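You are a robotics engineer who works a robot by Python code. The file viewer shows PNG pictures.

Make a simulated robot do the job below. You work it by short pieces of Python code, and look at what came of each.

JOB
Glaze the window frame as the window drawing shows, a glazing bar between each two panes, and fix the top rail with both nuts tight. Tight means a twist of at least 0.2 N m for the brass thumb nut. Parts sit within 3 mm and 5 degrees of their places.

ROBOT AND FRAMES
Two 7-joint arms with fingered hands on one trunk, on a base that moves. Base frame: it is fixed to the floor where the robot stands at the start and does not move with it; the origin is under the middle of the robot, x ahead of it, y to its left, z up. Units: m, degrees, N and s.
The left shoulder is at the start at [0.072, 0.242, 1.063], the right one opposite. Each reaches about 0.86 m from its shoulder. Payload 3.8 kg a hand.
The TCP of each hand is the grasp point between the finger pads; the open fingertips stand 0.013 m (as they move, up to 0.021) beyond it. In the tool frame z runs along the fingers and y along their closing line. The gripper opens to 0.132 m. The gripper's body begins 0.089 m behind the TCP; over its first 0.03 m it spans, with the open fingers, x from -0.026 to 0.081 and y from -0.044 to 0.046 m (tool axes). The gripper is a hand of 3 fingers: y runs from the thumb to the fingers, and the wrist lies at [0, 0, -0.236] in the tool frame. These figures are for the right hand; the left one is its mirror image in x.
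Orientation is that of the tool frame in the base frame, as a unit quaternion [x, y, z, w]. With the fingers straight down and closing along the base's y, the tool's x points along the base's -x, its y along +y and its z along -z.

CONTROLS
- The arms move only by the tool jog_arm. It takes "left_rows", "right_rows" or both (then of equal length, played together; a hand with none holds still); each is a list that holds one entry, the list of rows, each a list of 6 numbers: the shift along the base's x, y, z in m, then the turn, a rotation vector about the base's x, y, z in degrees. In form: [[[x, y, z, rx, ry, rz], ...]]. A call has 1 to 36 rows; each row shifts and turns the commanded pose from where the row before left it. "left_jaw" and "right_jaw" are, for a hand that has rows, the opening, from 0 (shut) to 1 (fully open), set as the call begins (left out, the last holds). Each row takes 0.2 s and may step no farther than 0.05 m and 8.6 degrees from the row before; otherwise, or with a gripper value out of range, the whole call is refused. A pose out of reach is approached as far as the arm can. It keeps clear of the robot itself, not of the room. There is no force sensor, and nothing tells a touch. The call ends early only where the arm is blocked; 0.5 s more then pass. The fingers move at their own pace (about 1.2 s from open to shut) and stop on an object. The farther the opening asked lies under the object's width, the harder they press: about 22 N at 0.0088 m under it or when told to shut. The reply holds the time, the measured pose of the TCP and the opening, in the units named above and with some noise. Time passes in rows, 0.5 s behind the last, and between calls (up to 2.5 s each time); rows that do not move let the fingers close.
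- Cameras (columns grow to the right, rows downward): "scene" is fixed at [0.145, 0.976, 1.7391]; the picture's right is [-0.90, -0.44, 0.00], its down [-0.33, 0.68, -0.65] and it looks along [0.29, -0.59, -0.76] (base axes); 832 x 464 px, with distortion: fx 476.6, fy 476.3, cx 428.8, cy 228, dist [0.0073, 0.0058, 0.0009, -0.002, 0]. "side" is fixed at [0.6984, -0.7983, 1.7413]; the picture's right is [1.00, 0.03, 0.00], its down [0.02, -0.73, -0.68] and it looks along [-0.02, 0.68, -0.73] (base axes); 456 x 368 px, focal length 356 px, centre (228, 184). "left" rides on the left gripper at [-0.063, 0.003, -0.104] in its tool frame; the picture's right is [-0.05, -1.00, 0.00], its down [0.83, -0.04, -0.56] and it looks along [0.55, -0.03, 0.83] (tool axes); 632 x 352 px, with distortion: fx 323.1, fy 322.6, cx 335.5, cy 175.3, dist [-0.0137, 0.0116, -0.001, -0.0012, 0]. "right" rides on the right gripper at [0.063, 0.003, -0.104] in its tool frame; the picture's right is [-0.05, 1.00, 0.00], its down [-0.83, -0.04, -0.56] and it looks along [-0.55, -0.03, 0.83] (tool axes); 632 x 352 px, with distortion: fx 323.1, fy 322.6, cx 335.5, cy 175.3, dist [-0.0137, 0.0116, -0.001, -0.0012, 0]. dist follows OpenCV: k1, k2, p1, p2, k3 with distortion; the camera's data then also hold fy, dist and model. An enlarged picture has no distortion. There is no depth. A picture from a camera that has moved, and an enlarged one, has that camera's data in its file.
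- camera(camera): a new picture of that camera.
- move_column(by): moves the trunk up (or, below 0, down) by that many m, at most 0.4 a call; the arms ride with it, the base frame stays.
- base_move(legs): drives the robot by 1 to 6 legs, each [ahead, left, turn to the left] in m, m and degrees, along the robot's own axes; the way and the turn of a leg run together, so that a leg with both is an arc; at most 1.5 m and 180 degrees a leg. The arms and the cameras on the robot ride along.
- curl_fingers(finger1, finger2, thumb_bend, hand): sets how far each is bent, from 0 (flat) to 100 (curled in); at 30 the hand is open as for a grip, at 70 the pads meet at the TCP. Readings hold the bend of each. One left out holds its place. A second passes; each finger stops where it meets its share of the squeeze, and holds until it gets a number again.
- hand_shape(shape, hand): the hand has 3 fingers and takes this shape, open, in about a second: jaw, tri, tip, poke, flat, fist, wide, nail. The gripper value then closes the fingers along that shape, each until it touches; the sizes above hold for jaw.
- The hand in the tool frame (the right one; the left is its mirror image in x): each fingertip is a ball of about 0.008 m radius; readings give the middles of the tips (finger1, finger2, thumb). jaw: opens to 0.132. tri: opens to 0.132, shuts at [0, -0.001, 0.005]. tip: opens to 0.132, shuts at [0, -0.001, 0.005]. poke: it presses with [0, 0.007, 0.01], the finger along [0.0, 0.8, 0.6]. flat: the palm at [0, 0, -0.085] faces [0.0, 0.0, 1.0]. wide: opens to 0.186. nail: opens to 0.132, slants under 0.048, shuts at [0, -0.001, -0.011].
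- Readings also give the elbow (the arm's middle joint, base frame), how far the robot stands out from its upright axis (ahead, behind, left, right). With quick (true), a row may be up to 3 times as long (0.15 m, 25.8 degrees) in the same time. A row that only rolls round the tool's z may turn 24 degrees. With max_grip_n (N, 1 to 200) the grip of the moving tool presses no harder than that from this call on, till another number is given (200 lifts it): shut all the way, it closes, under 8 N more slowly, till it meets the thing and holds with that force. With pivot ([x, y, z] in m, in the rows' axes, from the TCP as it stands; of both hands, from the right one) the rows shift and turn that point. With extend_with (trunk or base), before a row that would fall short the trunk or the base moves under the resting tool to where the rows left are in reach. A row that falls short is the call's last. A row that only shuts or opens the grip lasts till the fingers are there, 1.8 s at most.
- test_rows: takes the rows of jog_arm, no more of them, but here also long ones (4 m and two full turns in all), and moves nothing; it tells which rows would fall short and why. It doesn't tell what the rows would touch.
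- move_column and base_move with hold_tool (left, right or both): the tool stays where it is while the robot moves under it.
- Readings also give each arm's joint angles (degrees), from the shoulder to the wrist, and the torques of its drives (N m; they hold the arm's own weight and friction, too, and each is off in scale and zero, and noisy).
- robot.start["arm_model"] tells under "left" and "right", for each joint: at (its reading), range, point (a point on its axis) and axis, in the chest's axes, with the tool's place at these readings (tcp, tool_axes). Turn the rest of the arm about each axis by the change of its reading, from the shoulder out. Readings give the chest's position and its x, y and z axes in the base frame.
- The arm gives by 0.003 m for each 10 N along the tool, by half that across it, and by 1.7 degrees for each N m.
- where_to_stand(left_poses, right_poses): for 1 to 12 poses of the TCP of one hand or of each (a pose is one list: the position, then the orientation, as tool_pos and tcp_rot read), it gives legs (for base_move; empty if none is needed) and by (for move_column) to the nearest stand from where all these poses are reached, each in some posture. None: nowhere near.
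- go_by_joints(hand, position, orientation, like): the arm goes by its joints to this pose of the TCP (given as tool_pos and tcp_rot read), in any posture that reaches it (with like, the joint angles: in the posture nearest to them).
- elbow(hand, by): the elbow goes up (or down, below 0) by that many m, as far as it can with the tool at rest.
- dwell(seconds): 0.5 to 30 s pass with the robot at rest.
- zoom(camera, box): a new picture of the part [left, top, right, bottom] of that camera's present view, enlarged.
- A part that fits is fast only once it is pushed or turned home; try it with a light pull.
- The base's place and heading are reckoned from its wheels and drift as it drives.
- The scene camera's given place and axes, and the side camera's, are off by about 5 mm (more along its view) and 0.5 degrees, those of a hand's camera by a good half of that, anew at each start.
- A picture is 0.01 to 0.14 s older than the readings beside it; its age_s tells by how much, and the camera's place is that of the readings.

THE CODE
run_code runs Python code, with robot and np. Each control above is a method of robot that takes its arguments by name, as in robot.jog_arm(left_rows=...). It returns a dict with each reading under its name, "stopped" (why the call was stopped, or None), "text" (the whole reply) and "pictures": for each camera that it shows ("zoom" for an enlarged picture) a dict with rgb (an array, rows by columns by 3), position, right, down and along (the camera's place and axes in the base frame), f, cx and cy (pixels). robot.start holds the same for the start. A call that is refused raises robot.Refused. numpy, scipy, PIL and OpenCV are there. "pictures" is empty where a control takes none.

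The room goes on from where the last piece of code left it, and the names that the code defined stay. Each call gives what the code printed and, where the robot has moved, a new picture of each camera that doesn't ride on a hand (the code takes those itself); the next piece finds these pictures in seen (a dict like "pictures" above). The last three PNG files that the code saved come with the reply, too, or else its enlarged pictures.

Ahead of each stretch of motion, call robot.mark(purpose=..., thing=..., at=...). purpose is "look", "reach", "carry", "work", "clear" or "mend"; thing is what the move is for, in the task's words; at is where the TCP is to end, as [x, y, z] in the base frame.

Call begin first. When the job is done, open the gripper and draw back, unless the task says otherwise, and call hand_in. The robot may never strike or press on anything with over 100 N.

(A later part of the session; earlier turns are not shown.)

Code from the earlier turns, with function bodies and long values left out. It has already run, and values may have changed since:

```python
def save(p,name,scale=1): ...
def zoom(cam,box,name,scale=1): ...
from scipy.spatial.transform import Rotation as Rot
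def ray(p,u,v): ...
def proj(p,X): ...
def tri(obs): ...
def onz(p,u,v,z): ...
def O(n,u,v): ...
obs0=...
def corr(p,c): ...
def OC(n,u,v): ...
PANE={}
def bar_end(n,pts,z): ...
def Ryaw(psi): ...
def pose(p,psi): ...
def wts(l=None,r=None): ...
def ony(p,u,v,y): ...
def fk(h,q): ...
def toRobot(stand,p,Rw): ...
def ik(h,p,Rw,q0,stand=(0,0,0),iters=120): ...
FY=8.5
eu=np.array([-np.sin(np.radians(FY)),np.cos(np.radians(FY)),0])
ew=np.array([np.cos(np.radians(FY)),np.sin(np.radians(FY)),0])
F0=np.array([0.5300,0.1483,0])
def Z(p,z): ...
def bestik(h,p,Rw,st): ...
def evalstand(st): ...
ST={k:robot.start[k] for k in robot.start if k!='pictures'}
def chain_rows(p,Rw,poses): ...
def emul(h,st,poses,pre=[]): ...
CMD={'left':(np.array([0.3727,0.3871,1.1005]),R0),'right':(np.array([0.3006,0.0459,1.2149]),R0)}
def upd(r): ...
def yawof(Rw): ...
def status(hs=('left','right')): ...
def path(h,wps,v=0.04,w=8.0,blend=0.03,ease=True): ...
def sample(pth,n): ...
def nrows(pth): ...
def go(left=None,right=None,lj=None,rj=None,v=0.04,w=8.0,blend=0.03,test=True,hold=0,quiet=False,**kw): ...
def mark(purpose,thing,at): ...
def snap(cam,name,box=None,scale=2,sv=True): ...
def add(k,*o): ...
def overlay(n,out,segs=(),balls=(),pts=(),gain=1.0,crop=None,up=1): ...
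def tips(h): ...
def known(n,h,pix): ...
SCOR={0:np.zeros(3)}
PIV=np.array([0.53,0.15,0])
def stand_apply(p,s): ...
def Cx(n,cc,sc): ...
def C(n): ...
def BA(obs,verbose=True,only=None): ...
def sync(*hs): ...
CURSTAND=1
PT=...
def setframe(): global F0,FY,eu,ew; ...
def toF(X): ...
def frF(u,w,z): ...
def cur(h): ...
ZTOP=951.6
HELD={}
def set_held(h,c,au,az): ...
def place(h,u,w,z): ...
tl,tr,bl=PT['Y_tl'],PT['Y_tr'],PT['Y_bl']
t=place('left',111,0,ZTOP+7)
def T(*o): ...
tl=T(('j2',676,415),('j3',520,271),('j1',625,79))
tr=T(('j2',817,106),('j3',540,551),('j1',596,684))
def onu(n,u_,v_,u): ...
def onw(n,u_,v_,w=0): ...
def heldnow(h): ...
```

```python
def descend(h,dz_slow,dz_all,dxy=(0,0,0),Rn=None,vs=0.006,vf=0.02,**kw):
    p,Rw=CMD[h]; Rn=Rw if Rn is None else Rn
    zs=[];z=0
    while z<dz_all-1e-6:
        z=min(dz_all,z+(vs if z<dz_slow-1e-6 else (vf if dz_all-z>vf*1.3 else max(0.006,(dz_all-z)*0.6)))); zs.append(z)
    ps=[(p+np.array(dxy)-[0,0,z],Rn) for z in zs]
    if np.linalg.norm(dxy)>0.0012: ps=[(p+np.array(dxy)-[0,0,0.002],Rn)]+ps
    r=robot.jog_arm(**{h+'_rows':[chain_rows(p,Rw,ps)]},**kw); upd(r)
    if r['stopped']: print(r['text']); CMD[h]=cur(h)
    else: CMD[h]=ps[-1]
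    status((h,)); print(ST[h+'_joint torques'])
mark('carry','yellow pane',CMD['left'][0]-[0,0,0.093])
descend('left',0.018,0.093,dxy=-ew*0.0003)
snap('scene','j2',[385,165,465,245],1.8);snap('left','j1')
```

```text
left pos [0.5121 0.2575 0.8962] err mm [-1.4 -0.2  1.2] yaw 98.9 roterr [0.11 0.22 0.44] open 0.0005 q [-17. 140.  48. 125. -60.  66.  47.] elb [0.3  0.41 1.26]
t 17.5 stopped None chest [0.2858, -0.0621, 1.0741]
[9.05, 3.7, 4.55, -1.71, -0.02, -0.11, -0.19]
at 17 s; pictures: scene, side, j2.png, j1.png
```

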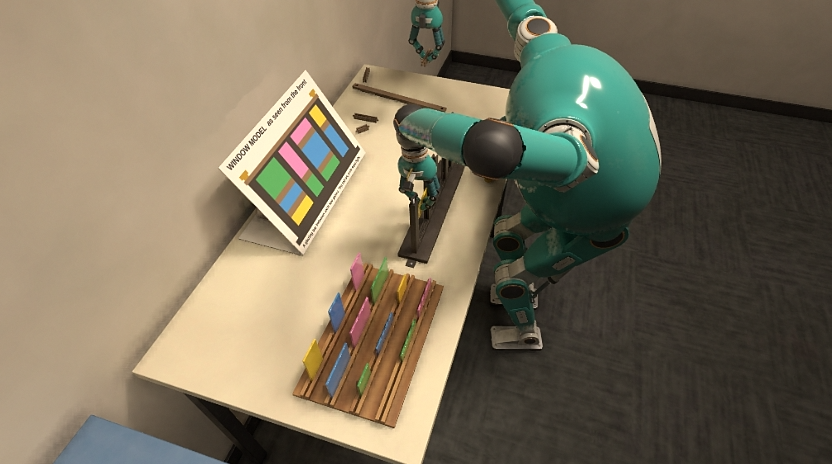

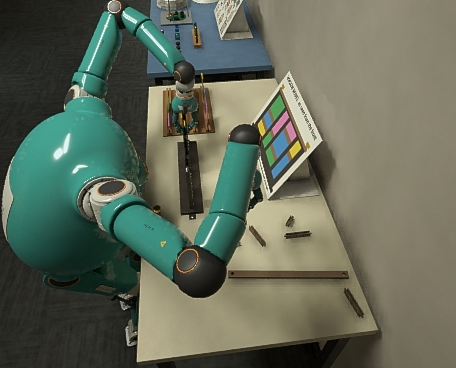

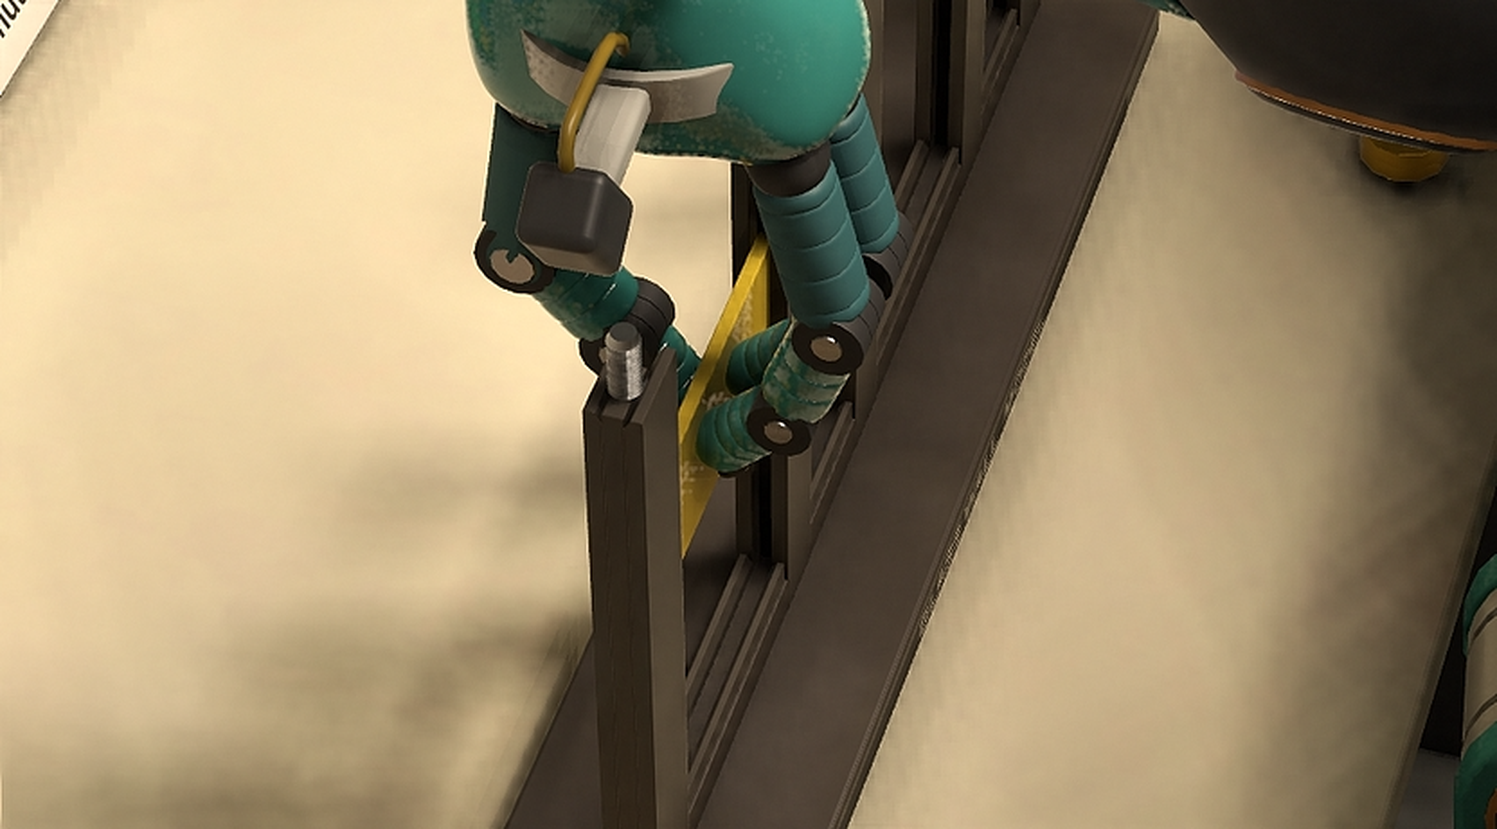

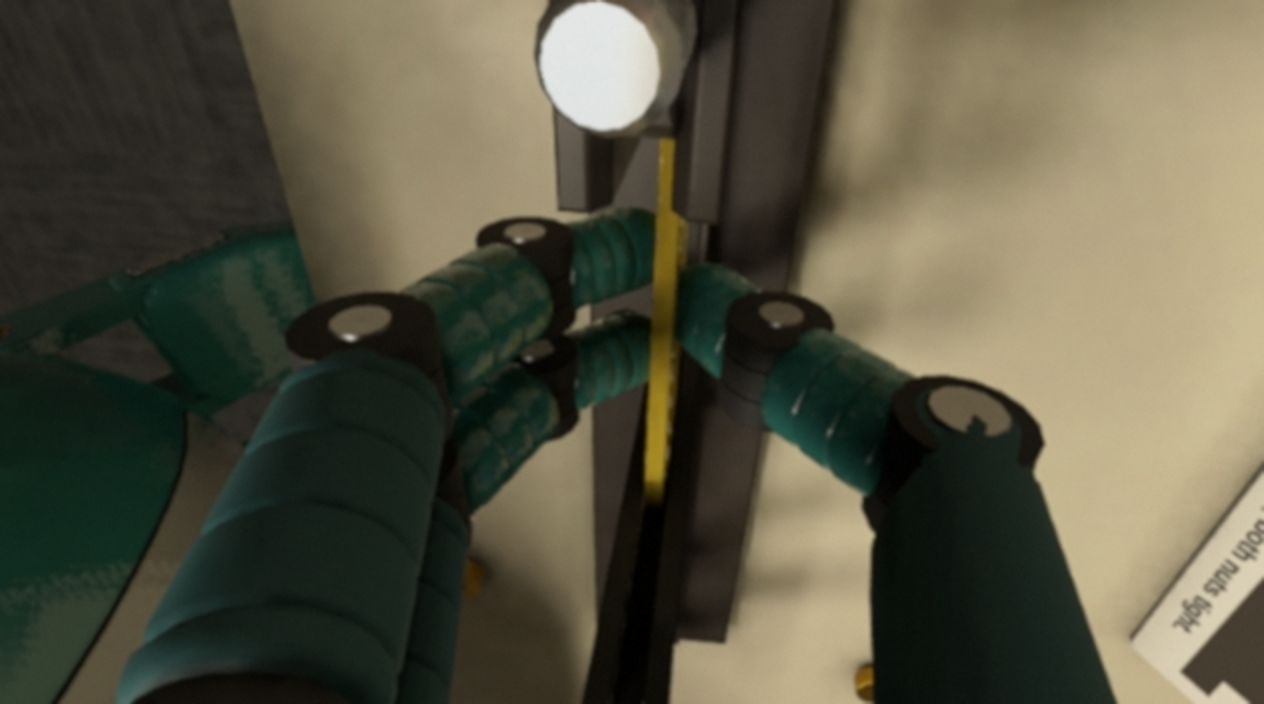

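```python
mark('clear','yellow pane',CMD['left'][0])
go(left=[],lj=0.2)
snap('scene','j2',[385,185,465,265],1.8)
```

```text
left pos [0.5123 0.2575 0.8965] err mm [-1.2 -0.2  1.5] yaw 98.8 roterr [0.02 0.3  0.29] open 0.0262 q [-17. 140.  48. 125. -60.  66.  47.] elb [0.3  0.41 1.26]
t 18.7 stopped None chest [0.2858, -0.062, 1.0741]
at 19 s; pictures: scene, side, j2.png
```

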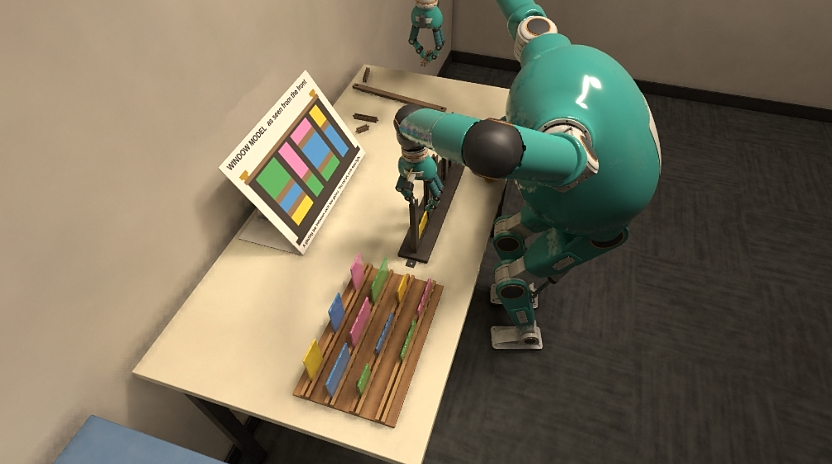

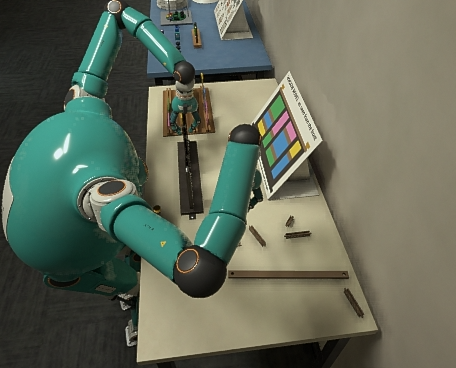

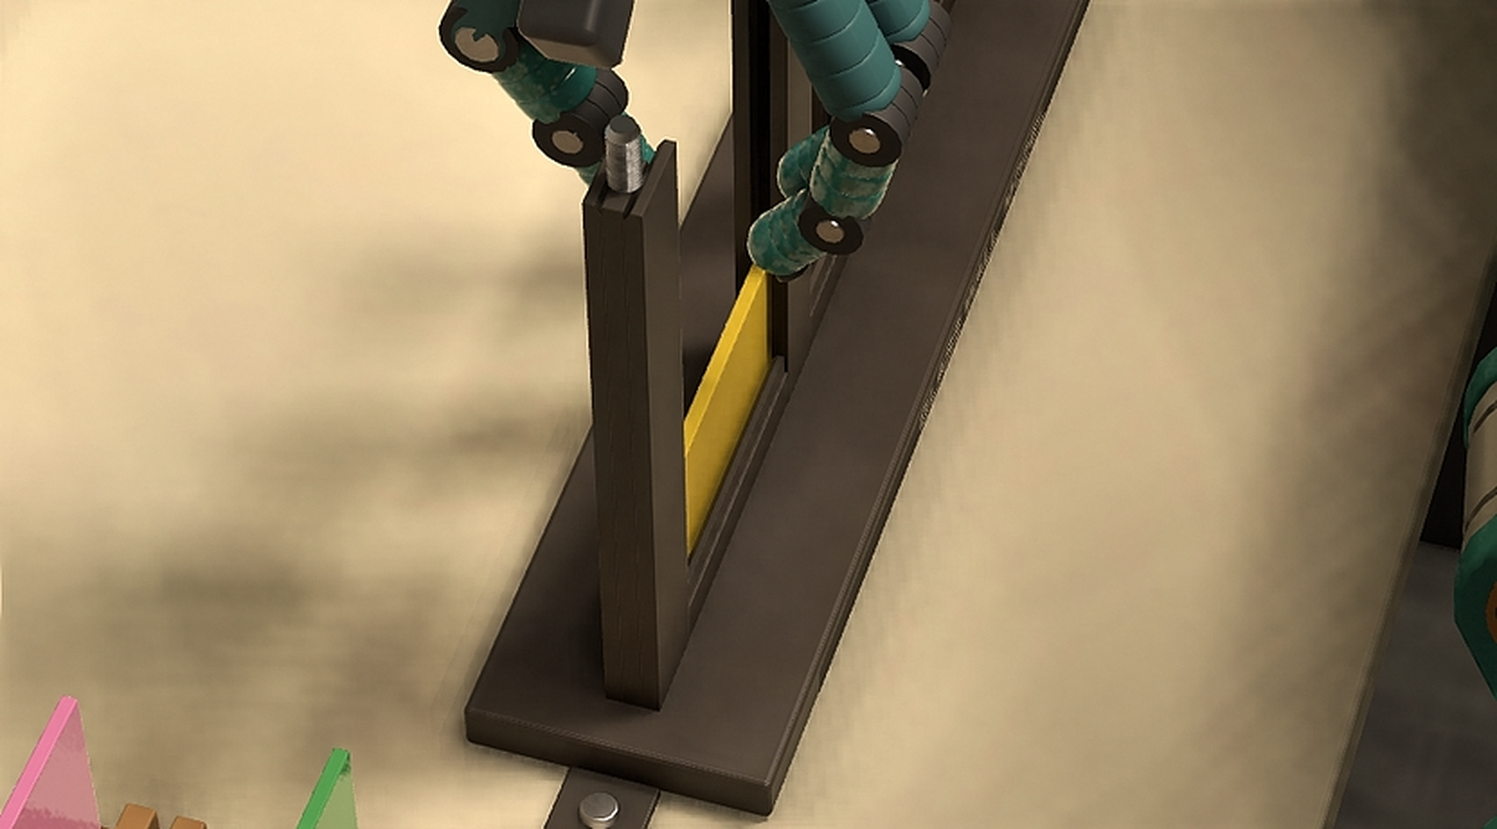

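```python
print(toF(onw('j2',757,266)),toF(onw('j2',691,425)))
def pane_c(k): return (PT[k+'_l']+PT[k+'_r'])/2
def Yw(): return Ryaw(90+FY)
for k in PANE: print(k,pane_c(k),end='; ')
pl=CMD['left'][0]; pb=pane_c('blue2')
tr_=frF(111,0,ZTOP+10+16.5)
mark('carry','glazing bar',tr_)
go(left=[(Z(pl,0.995),Yw()),([0.475,0.46,0.98],Yw()),(Z(pb,0.885),Yw()),(Z(pb,0.84),Yw())],right=[(frF(80,12,1008),Yw()),(tr_,Yw())],blend=0.025)
snap('right','k1',[180,0,500,250],2);snap('scene','k2',[385,150,455,220],1.8);snap('side','k3',[160,90,210,140],2.5)
```

```text
[ 74.3202  -0.     828.9138] [127.6972   0.     826.7608]
pink4 [0.5783 0.4663 0.8687]; blue4 [0.5609 0.5797 0.8692]; yel4 [0.5434 0.6936 0.8695]; green3 [0.5239 0.4583 0.845 ]; pink3 [0.5067 0.5717 0.8452]; blue3 [0.4894 0.6849 0.8453]; yel2 [0.4696 0.4502 0.8281]; blue2 [0.4523 0.5636 0.8082]; green2 [0.4349 0.6771 0.8284]; pink1 [0.4155 0.4417 0.8079]; green1 [0.3983 0.555  0.8078]; yel1 [0.3806 0.6688 0.8082]; left pos [0.4535 0.5645 0.842 ] err mm [1.2 0.9 2. ] yaw 98.8 roterr [-0.1   0.24  0.12] open 0.0265 q [-20. 112.  30.  93. -72.  72.  -4.] elb [0.18 0.48 1.16]
right pos [0.5143 0.2598 0.9781] err mm [ 0.9 -0.5  0. ] yaw 98.5 roterr [-0.09  0.07 -0.12] open 0.0075 q [139.   7. -73.  68. 107. -94. -74.] elb [ 0.61 -0.02  1.18]
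t 21.9 stopped None chest [0.2862, -0.0615, 1.0765]
at 22 s; pictures: scene, side, k1.png, k2.png, k3.png
```

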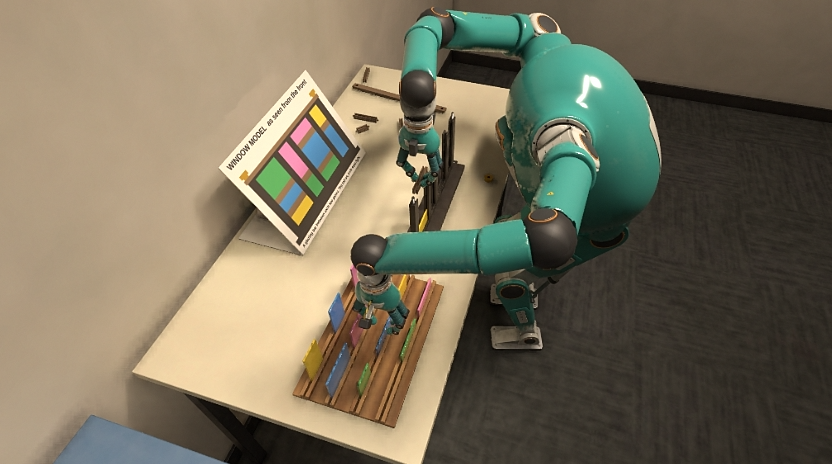

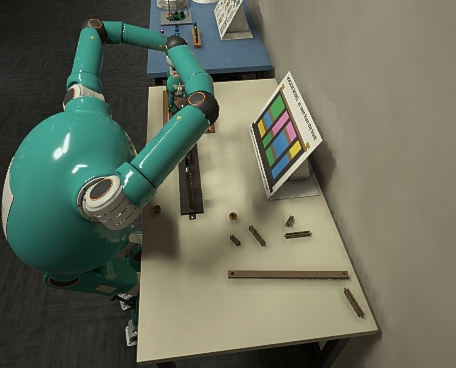

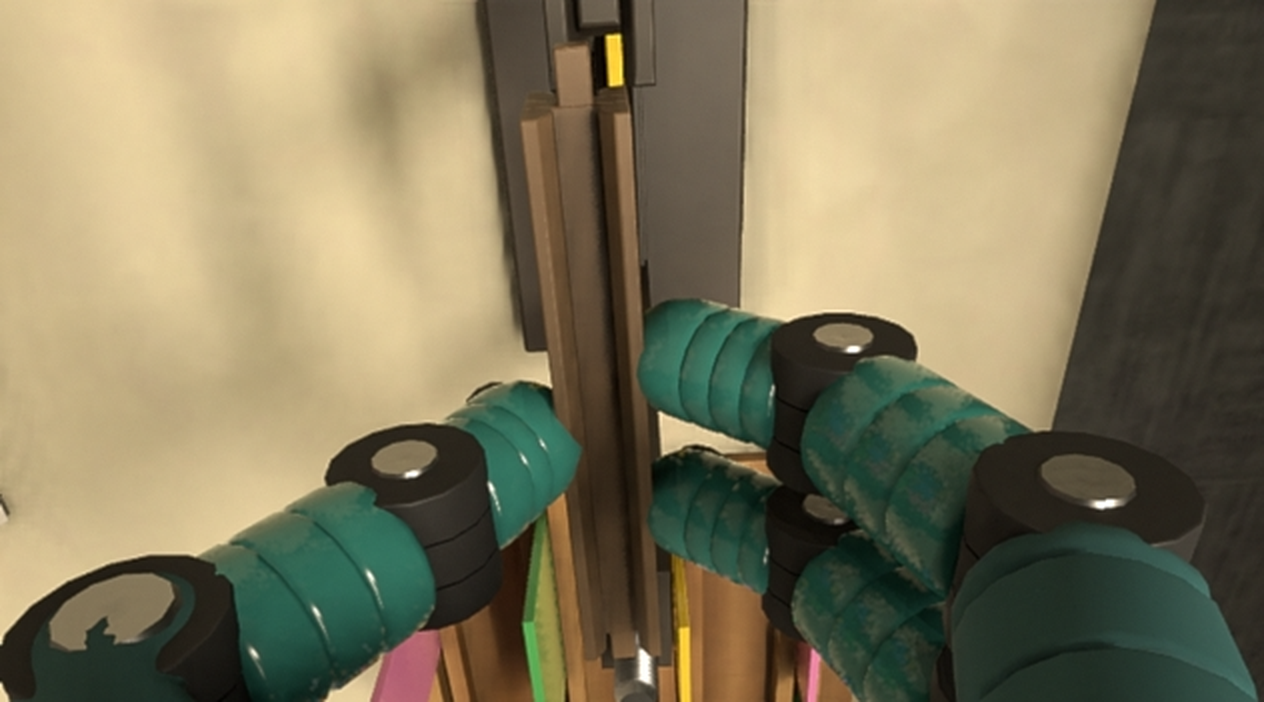

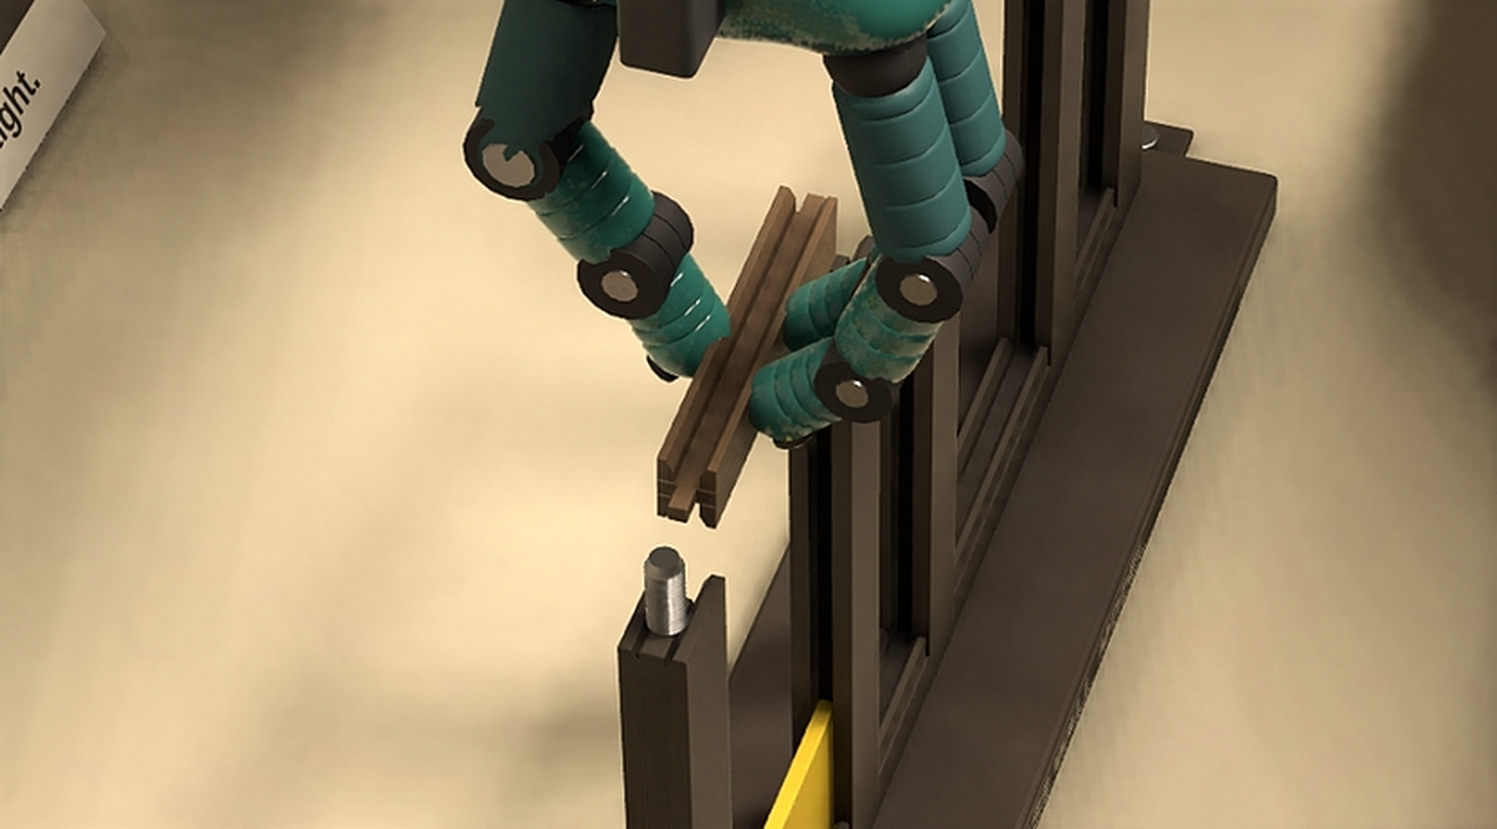

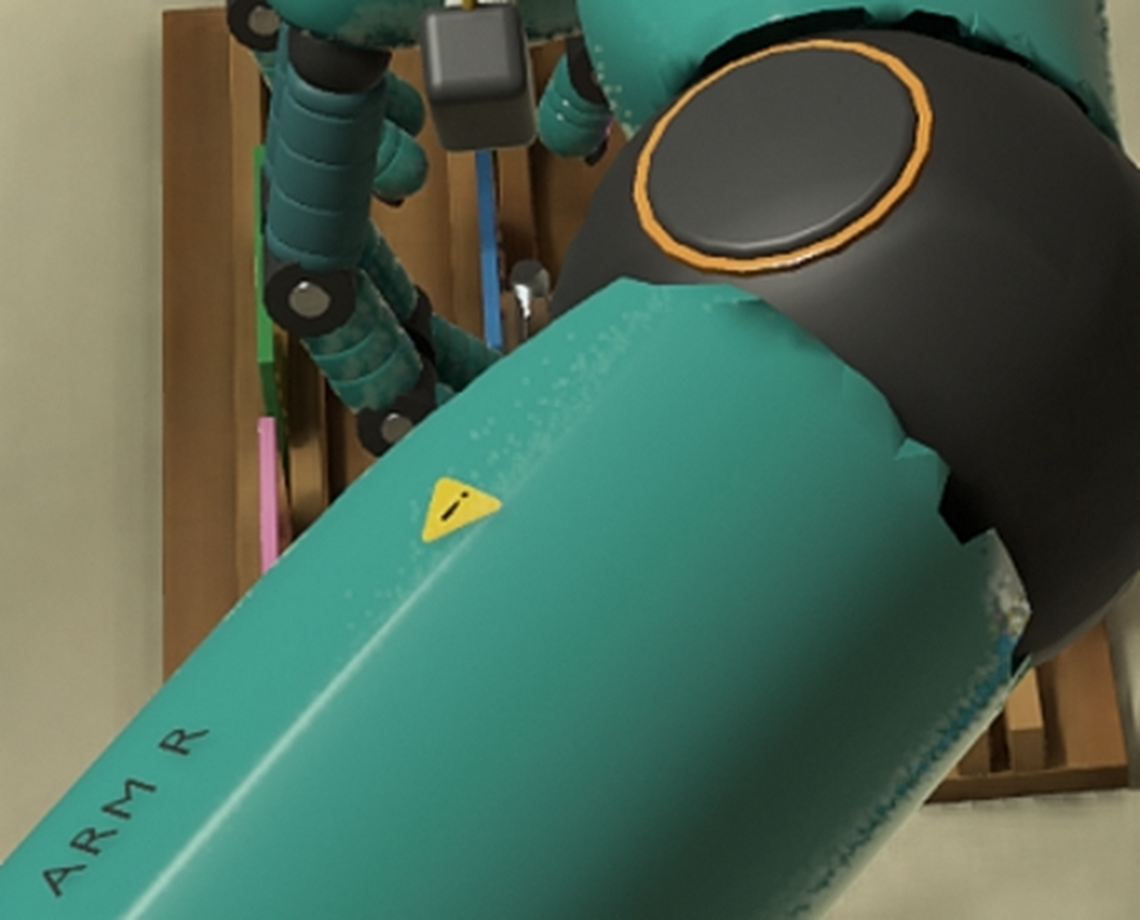

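```python
a=T(('k1',522,121),('k2',780,186)); b=T(('k1',630,111),('k2',837,197)); c=T(('k1',587,660),('k2',658,459)); d=T(('k1',660,655),('k2',715,473))
print('bottom',toF(onu('k2',716,527,toF(d)[0])),toF(onu('k2',659,514,toF(c)[0])))
print('p2FL',toF(onz(*OC('k1',655,85),ZTOP/1000)),'web',toF(onz(*OC('k1',600,22),ZTOP/1000)))
print(toF(cur('right')[0]))
snap('right','k4',[240,0,420,100],2); snap('right','k5',[250,190,430,290],2); snap('left','k6',[170,0,520,280],2)
```

```text
[ 67.9   8.3 976.8] [0.5 0.5]
[ 67.5  -3.5 976.8] [0.4 0.4]
[148.8   6.9 976.6] [0.4 0.4]
[148.7  -4.7 976.2] [0.5 0.5]
bottom [148.7349  -4.0597 961.4562] [148.8283   7.5531 961.6507]
p2FL [ 69.2558  -7.3109 951.6   ] web [ 61.486   -0.5299 951.6   ]
[110.358    0.7659 978.1   ]
at 22 s; pictures: k4.png, k5.png, k6.png
```

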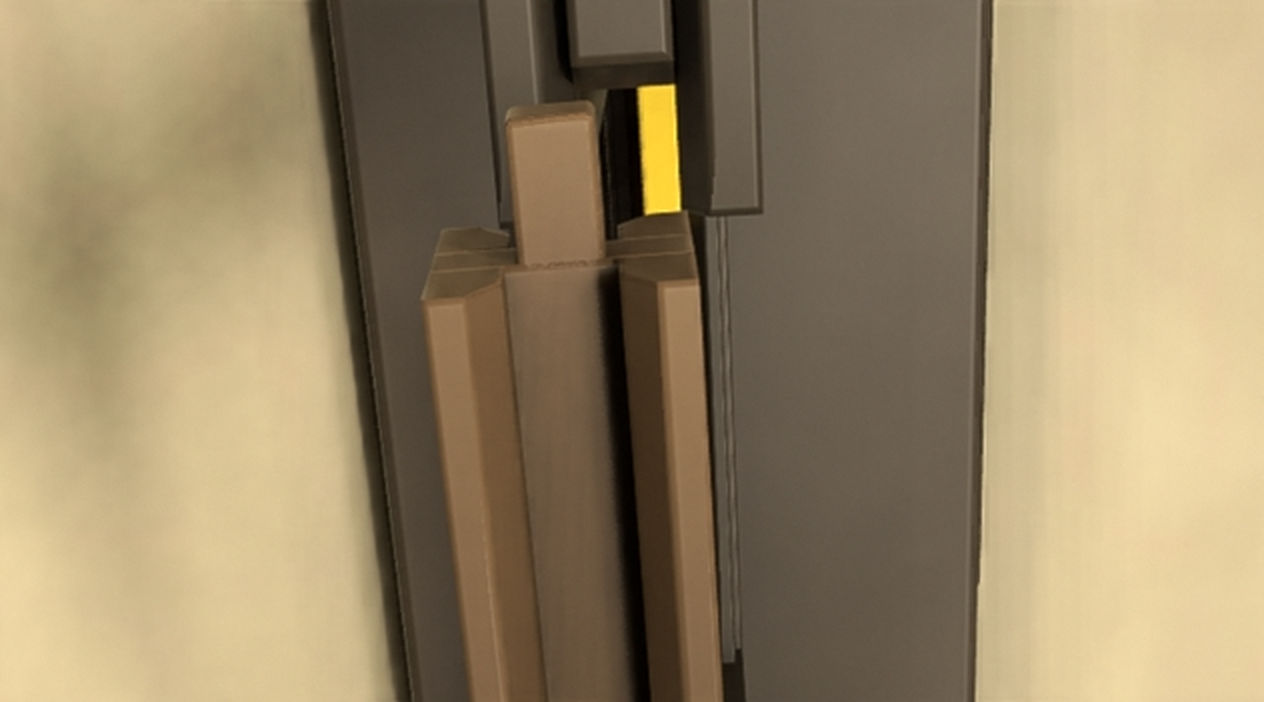

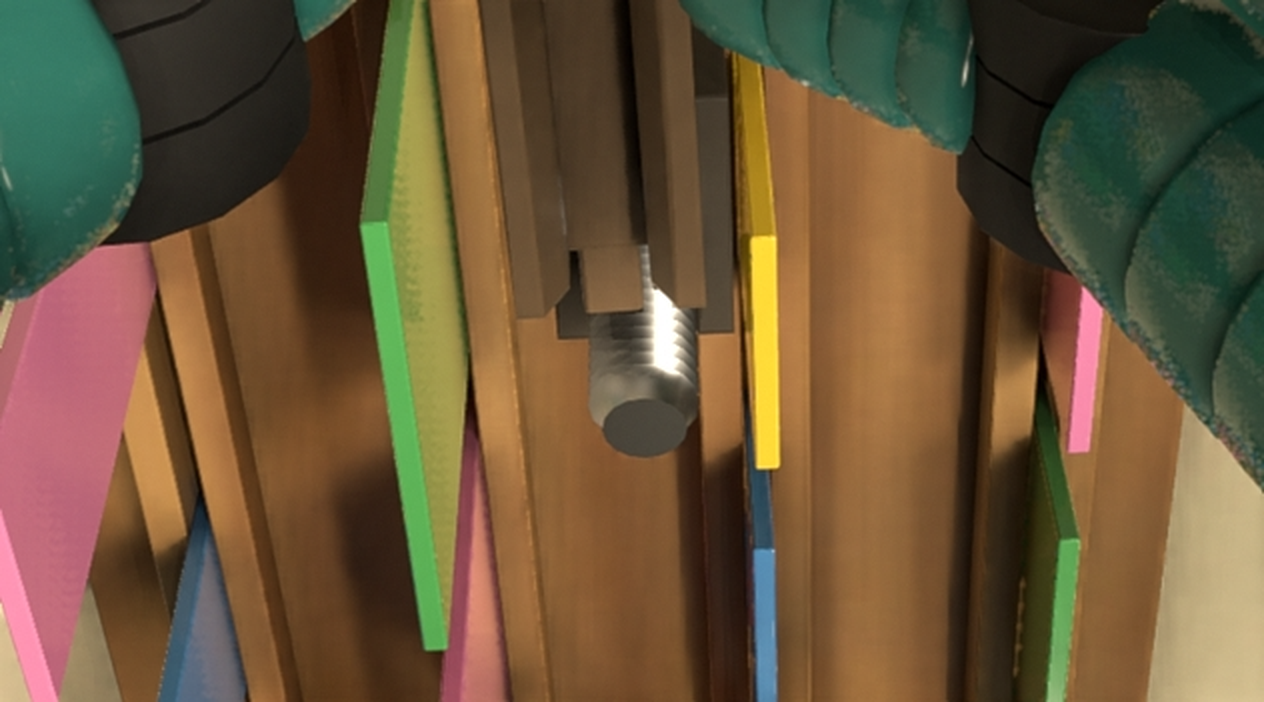

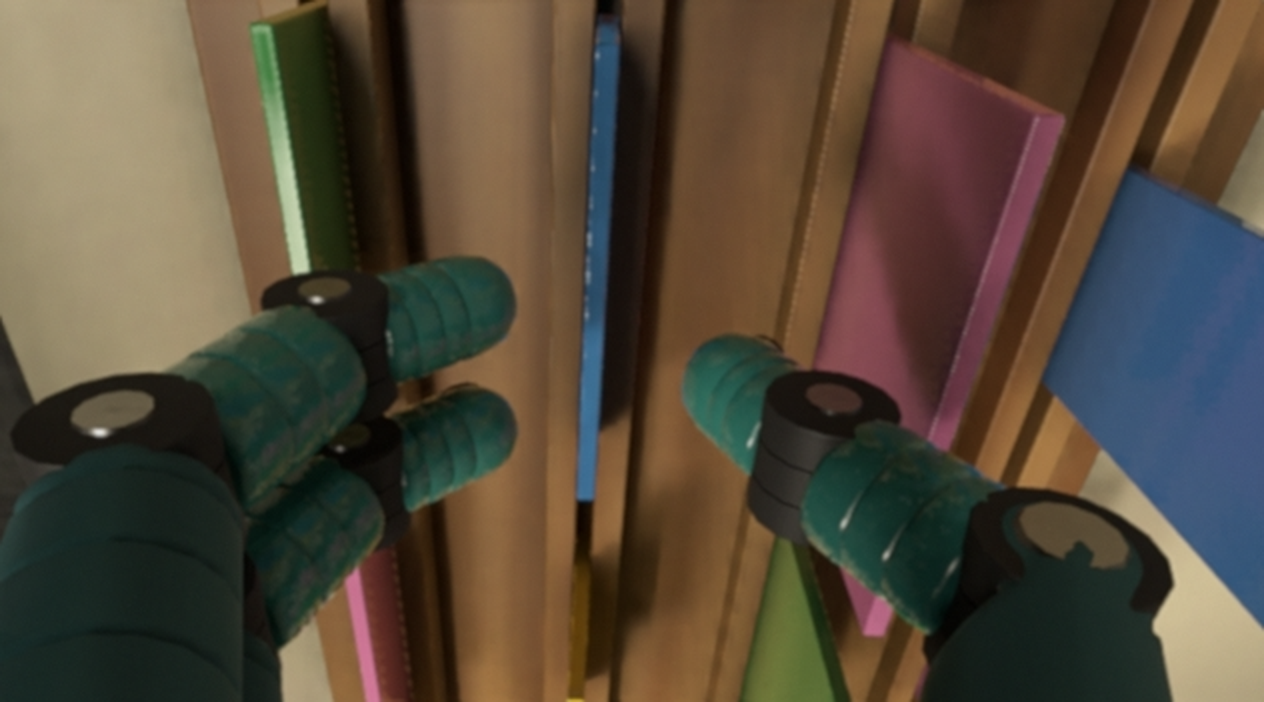

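```python
add('p2FL',('k4',763,209)); add('p2BL',('k4',498,222)); add('studL',('k5',644,428),('k2',664,558))
add('green3_r',('k5',374,223)); add('green3_l',('k5',435,650)); add('yel2_r',('k5',763,237)); add('yel2_l',('k5',768,467)); add('blue2_r',('k5',764,549),('k6',585,500)); add('green1_r',('k5',1069,540)); add('pink1_l',('k5',1079,451))
add('blue2_l',('k6',607,42)); add('green1_l',('k6',262,30)); add('pink3_l',('k6',1047,118)); add('pink3_r',('k6',875,634))
add('p1FR',('k5',729,96),('k2',724,577),('i6',676,660)); add('p1FL',('k5',734,332),('k2',686,662),('i6',642,736)); add('p1BL',('k5',558,338),('k2',618,649),('i6',584,722))
add('Ba',('k4',423,302),('k2',780,186)); add('Bb',('k4',699,287),('k2',837,197)); add('Bc',('k5',517,318),('k2',658,459)); add('Bd',('k5',706,306),('k2',715,473))
PT=BA(obs0,only=['studL','p2FL','p2BL','p1FR','p1FL','p1BL','Ba','Bb','Bc','Bd','blue2_l','blue2_r']); setframe()
for k in ['studL','p2','p3','p4','studR','p2FL','p2FR','p2BL','p2BR','p1FR','p1FL','p1BL','Ba','Bb','Bc','Bd']: print(k,toF(PT[k]).round(1))
print('hand-cam only: post edges',toF(onz(*OC('k4',763,209),ZTOP/1000)),toF(onz(*OC('k5',729,96),ZTOP/1000)))
zt=np.mean([PT['B'+a][2] for a in 'abcd'])
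for n,u,v in[('k4',423,302),('k4',699,287),('k5',517,318),('k5',706,306)]: print(toF(onz(*OC(n,u,v),zt)))
print('bottom corners',toF(onz(*OC('k4',441,229),zt-0.015)),toF(onz(*OC('k4',688,211),zt-0.015)))
print('tongue',[toF(onz(*OC(n,u,v),zt-0.005)) for n,u,v in[('k4',507,122),('k4',595,116),('k5',586,313),('k5',644,310)]])
print('web',[toF(onz(*OC('k4',u,v),0.9515)) for u,v in[(579,62),(668,57)]],[toF(onz(*OC('k4',u,v),0.947)) for u,v in[(576,90),(673,84)]])
```

```text
scene [ 4.4058  2.8317 -1.8046] [-0.0588 -0.0208  0.212 ]
side [2.9703 0.413  3.1474] [-0.2027  0.0725 -0.0289]
left [ 0.11    2.2693 -3.775 ] [-0.0613 -0.0107 -0.0813]
right [ 2.2686 -1.2739  1.503 ] [-0.3417 -0.1883 -0.2405]
stand 1 [ 5.989  -3.0075] -0.12600742478689034
studL [0.5052 0.3154 0.9693] [0.3 0.2 0.2 0.4 0.1 0.1]
baseLB [0.5404 0.3436 0.7737] [0.1 1.  1.9]
rackRF [0.3957 0.377  0.7672] [1.  0.7 1.8 0.2]
blue2_r [0.4593 0.5181 0.8085] [0.4 0.5 0.5 0.6 0.3]
blue2_l [0.4451 0.609  0.8081] [0.4 0.3 0.9 0.5]
p2FL [0.5131 0.2183 0.95  ] [0.1 0.7 0.1 0. ]
p2BL [0.5268 0.2202 0.9509] [0.3 0.3 0.5 0.4 0.2]
p1FR [0.5006 0.2995 0.9515] [0.2 0.2 0.1]
p1FL [0.497  0.3232 0.9514] [0.1 0.1 0.1]
p1BL [0.5106 0.3254 0.9513] [0.1 0.2 0.3]
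Ba [0.5286 0.219  0.9769] [0. 0.]
Bb [0.5168 0.2172 0.9771] [0. 0.]
Bc [0.5152 0.2986 0.9765] [0.1 0.1]
Bd [0.5035 0.2968 0.9761] [0.1 0.2]
frame [0.5302 0.1504 0.    ] 8.66806670582194
studL [166.9   0.2 969.3]
p2 [ 60.2  -0.3 951.7]
p3 [  0.    0.1 951.3]
p4 [-102.2   -0.1  951.3]
studR [-166.9    0.1  969.3]
p2FL [ 69.7  -6.7 950. ]
p2FR [ 49.5  -6.3 950.1]
p2BL [ 69.6   7.1 950.9]
p2BR [ 50.    6.9 951.2]
p1FR [151.9  -6.8 951.5]
p1FL [175.9  -6.8 951.4]
p1BL [175.9   7.  951.3]
Ba [ 68.1   8.7 976.9]
Bb [ 68.   -3.2 977.1]
Bc [148.8   7.5 976.5]
Bd [148.8  -4.4 976.1]
hand-cam only: post edges [ 69.4877  -6.6922 951.6   ] [151.7536  -6.9101 951.6   ]
[ 68.1125   8.7283 976.6381]
[ 68.1184  -3.2004 976.6381]
[148.6931   7.5213 976.6381]
[148.2343  -4.4287 976.6381]
bottom corners [ 67.8418   9.2311 961.6381] [ 67.6542  -2.8023 961.6381]
tongue [array([ 61.9557,   4.8326, 971.6381]), array([ 61.9185,   0.9983, 971.6381]), array([153.3757,   3.458 , 971.6381]), array([153.2902,  -0.383 , 971.6381])]
web [array([ 62.1134,   2.445 , 951.5   ]), array([ 62.1215,  -2.0852, 951.5   ])] [array([ 63.9463,   2.9059, 947.    ]), array([ 63.9276,  -2.2379, 947.    ])]
at 22 s; pictures: none, as the robot has not moved
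```

```python
BAYU={1:110.7,2:29.9,3:-51.1,4:-132}; ZTOP=951.3
Ba,Bb,Bc,Bd=[PT['B'+a] for a in 'abcd']
up=np.array([0,0,1.])-ew*0.03
set_held('right',(Ba+Bb+Bc+Bd)/4-up*0.015,(Bc+Bd-Ba-Bb),up)
CMD['right']=cur('right'); sync('left')
t=place('right',BAYU[1],0,ZTOP+3)
pb=pane_c('blue2')
mark('carry','glazing bar',t[0])
go(left=[(Z(pb,0.8005),Yw())],right=[t],v=0.02)
snap('right','k4',[240,0,420,100],2); snap('right','k5',[250,190,430,290],2); snap('left','k6',[170,0,520,280],2)
```

```text
held: at [108.4   2.6 961.6] rot(w,u,z) [-0.47 -1.72  0.85] in tool mm [ 2.2 -1.5 16.5]
left pos [0.4511 0.5627 0.7996] err mm [-1.1 -0.8 -0.9] yaw 98.8 roterr [-0.07 -0.09  0.13] open 0.0263 q [-25. 116.  26.  94. -69.  61.  -5.] elb [0.19 0.48 1.17]
right pos [0.5113 0.262  0.9716] err mm [-0.9  0.3  0.8] yaw 97.6 roterr [ 0.26 -0.36 -0.05] open 0.0075 q [138.   7. -73.  68. 107. -93. -73.] elb [ 0.61 -0.02  1.18]
t 23.1 stopped None chest [0.286, -0.0613, 1.0765]
at 23 s; pictures: scene, side, k4.png, k5.png, k6.png
```

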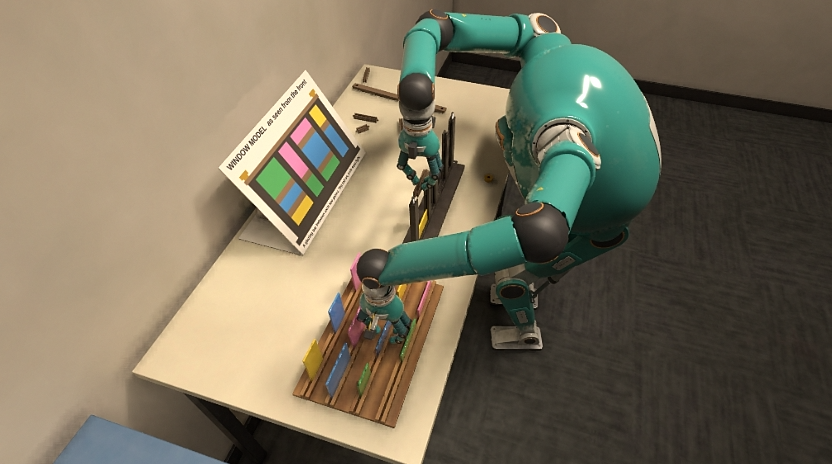

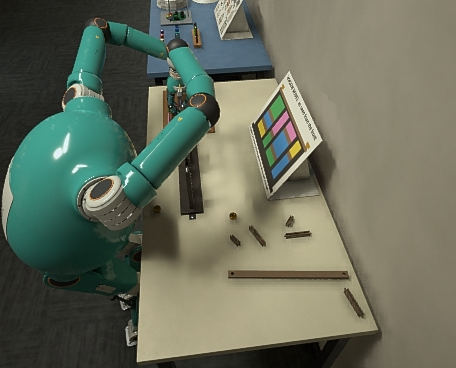

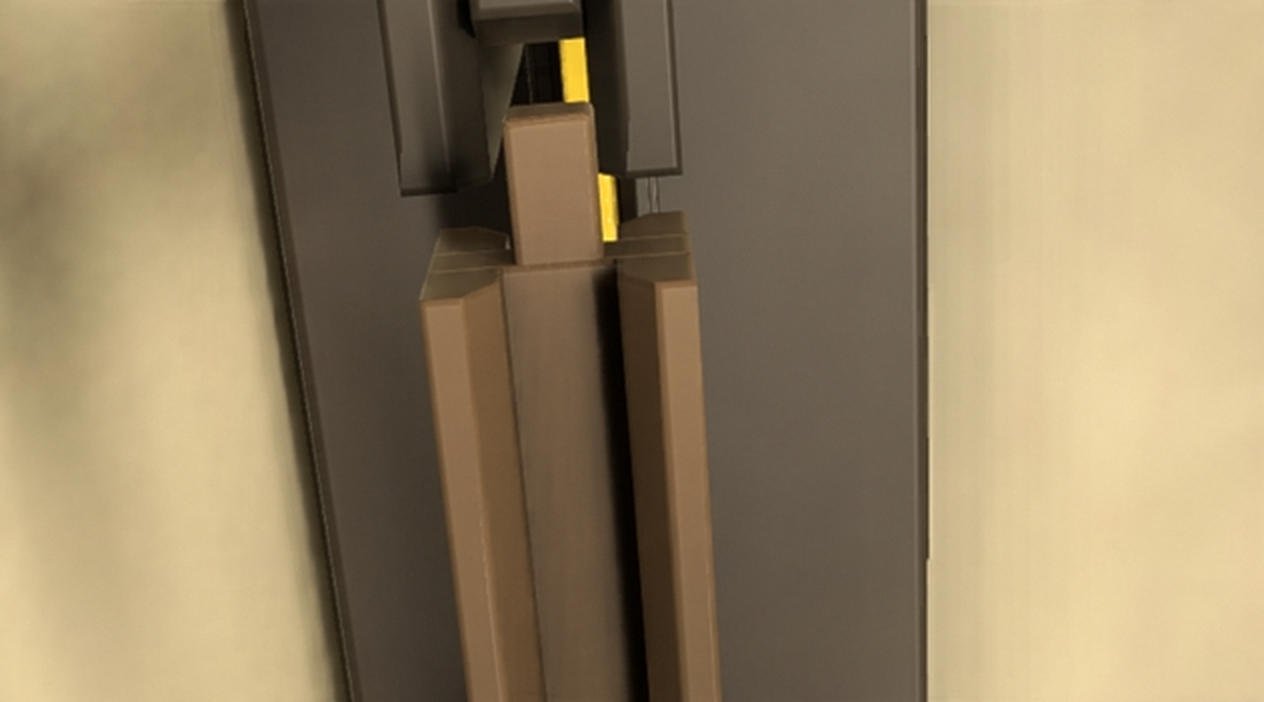

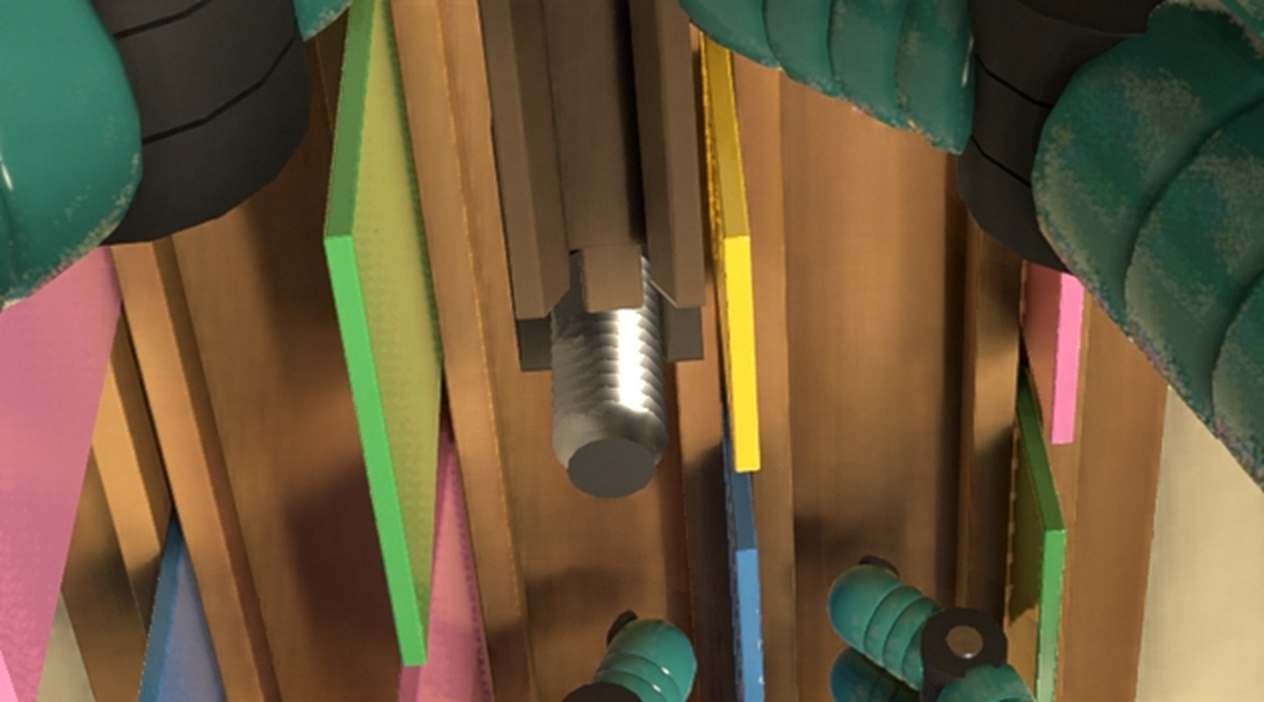

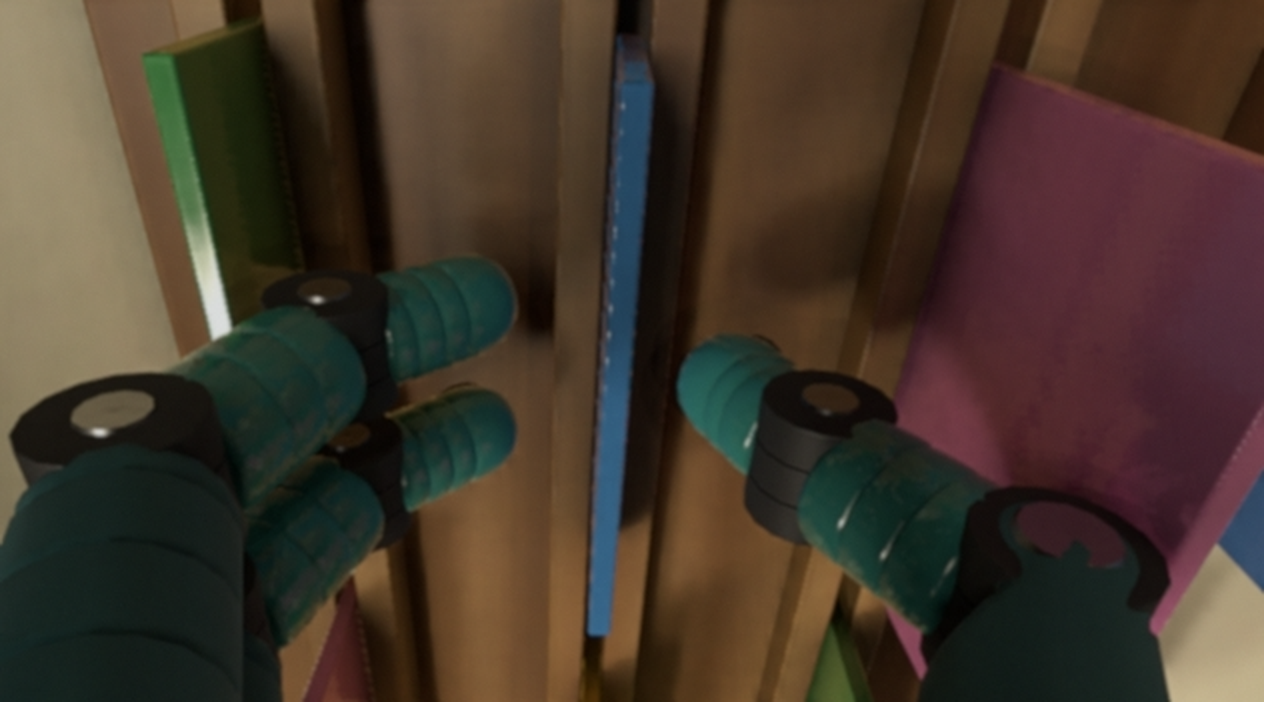

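```python
zb=heldnow('right')[0][2]; print(toF(heldnow('right')[0]))
def Fz(n,u,v,z): return toF(onz(*OC(n,u,v),z))
pn=(Fz('k4',680,168,ZTOP/1000)+Fz('k4',401,190,ZTOP/1000))/2; pf=(Fz('k5',703,358,ZTOP/1000)+Fz('k5',521,371,ZTOP/1000))/2
bn=(Fz('k4',441,229,zb)+Fz('k4',686,211,zb))/2; bf=(Fz('k5',517,318,zb+.015)+Fz('k5',705,306,zb+.015))/2
print(pn,bn,bn-pn,pf,bf)
```

```text
[111.1755  -0.7568 955.0836]
[ 70.005    0.7358 951.3   ] [ 71.2712  -0.3503 955.0836] [ 1.2662 -1.0861  3.7836] [176.4625   0.6146 951.3   ] [152.1855  -0.3892 970.0836]
at 23 s; pictures: none, as the robot has not moved
```

```python
def descend(h,dz_slow,dz_all,dxy=(0,0,0),Rn=None,vs=0.005,vf=0.02,other=None,**kw):
    p,Rw=CMD[h]; Rn=Rw if Rn is None else Rn; dxy=np.array(dxy,float)
    zs=[];z=0
    while z<dz_all-1e-6:
        z=min(dz_all,z+(vs if z<dz_slow-1e-6 else (vf if dz_all-z>vf*1.3 else max(0.006,(dz_all-z)*0.6)))); zs.append(z)
    ps=[(p+dxy-[0,0,z],Rn) for z in zs]
    if np.linalg.norm(dxy)>0.0005 or Rn is not Rw: ps=[(p+dxy-[0,0,0.0005],Rn)]+ps
    a={h+'_rows':[chain_rows(p,Rw,ps)]}; o='left' if h=='right' else 'right'; oe=None
    if other is not None:
        if len(other):
            q=sample(path(o,other),len(ps)); a[o+'_rows']=[chain_rows(*CMD[o],q)]; oe=q[-1]
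        else: a[o+'_rows']=[[[0.]*6]*len(ps)]
    r=robot.jog_arm(**a,**kw); upd(r)
    if r['stopped']: print(r['text']); CMD[h]=cur(h); CMD[o]=cur(o)
    else:
        CMD[h]=ps[-1]
        if oe: CMD[o]=oe
    status((h,) if other is None else (h,o)); print(ST[h+'_joint torques'])
mark('carry','glazing bar',CMD['right'][0]-[0,0,0.077])
descend('right',0.015,0.077,dxy=-eu*0.0005+ew*0.001,other=[(CMD['left'][0]+[0.001,0.0008,0.0005],CMD['left'][1])],left_jaw=0.0,max_grip_n=14)
snap('right','k4',[180,0,500,250],2);snap('scene','k2',[385,175,465,255],1.8)
```

```text
right pos [0.5126 0.2634 0.8952] err mm [-0.7  2.   1.4] yaw 97.6 roterr [ 0.26 -0.36 -0.05] open 0.0075 q [131.   6. -78.  72. 102. -86. -71.] elb [ 0.62 -0.02  1.14]
left pos [0.4514 0.5638 0.8008] err mm [-1.8 -0.5 -0.2] yaw 98.8 roterr [-0.01  0.16  0.13] open 0.0 q [-26. 116.  27.  93. -69.  62.  -5.] elb [0.19 0.47 1.17]
t 25.3 stopped None chest [0.2863, -0.0613, 1.076]
[13.01, 4.45, 5.73, -0.8, -0.06, -0.07, -0.06]
at 25 s; pictures: scene, side, k4.png, k2.png
```

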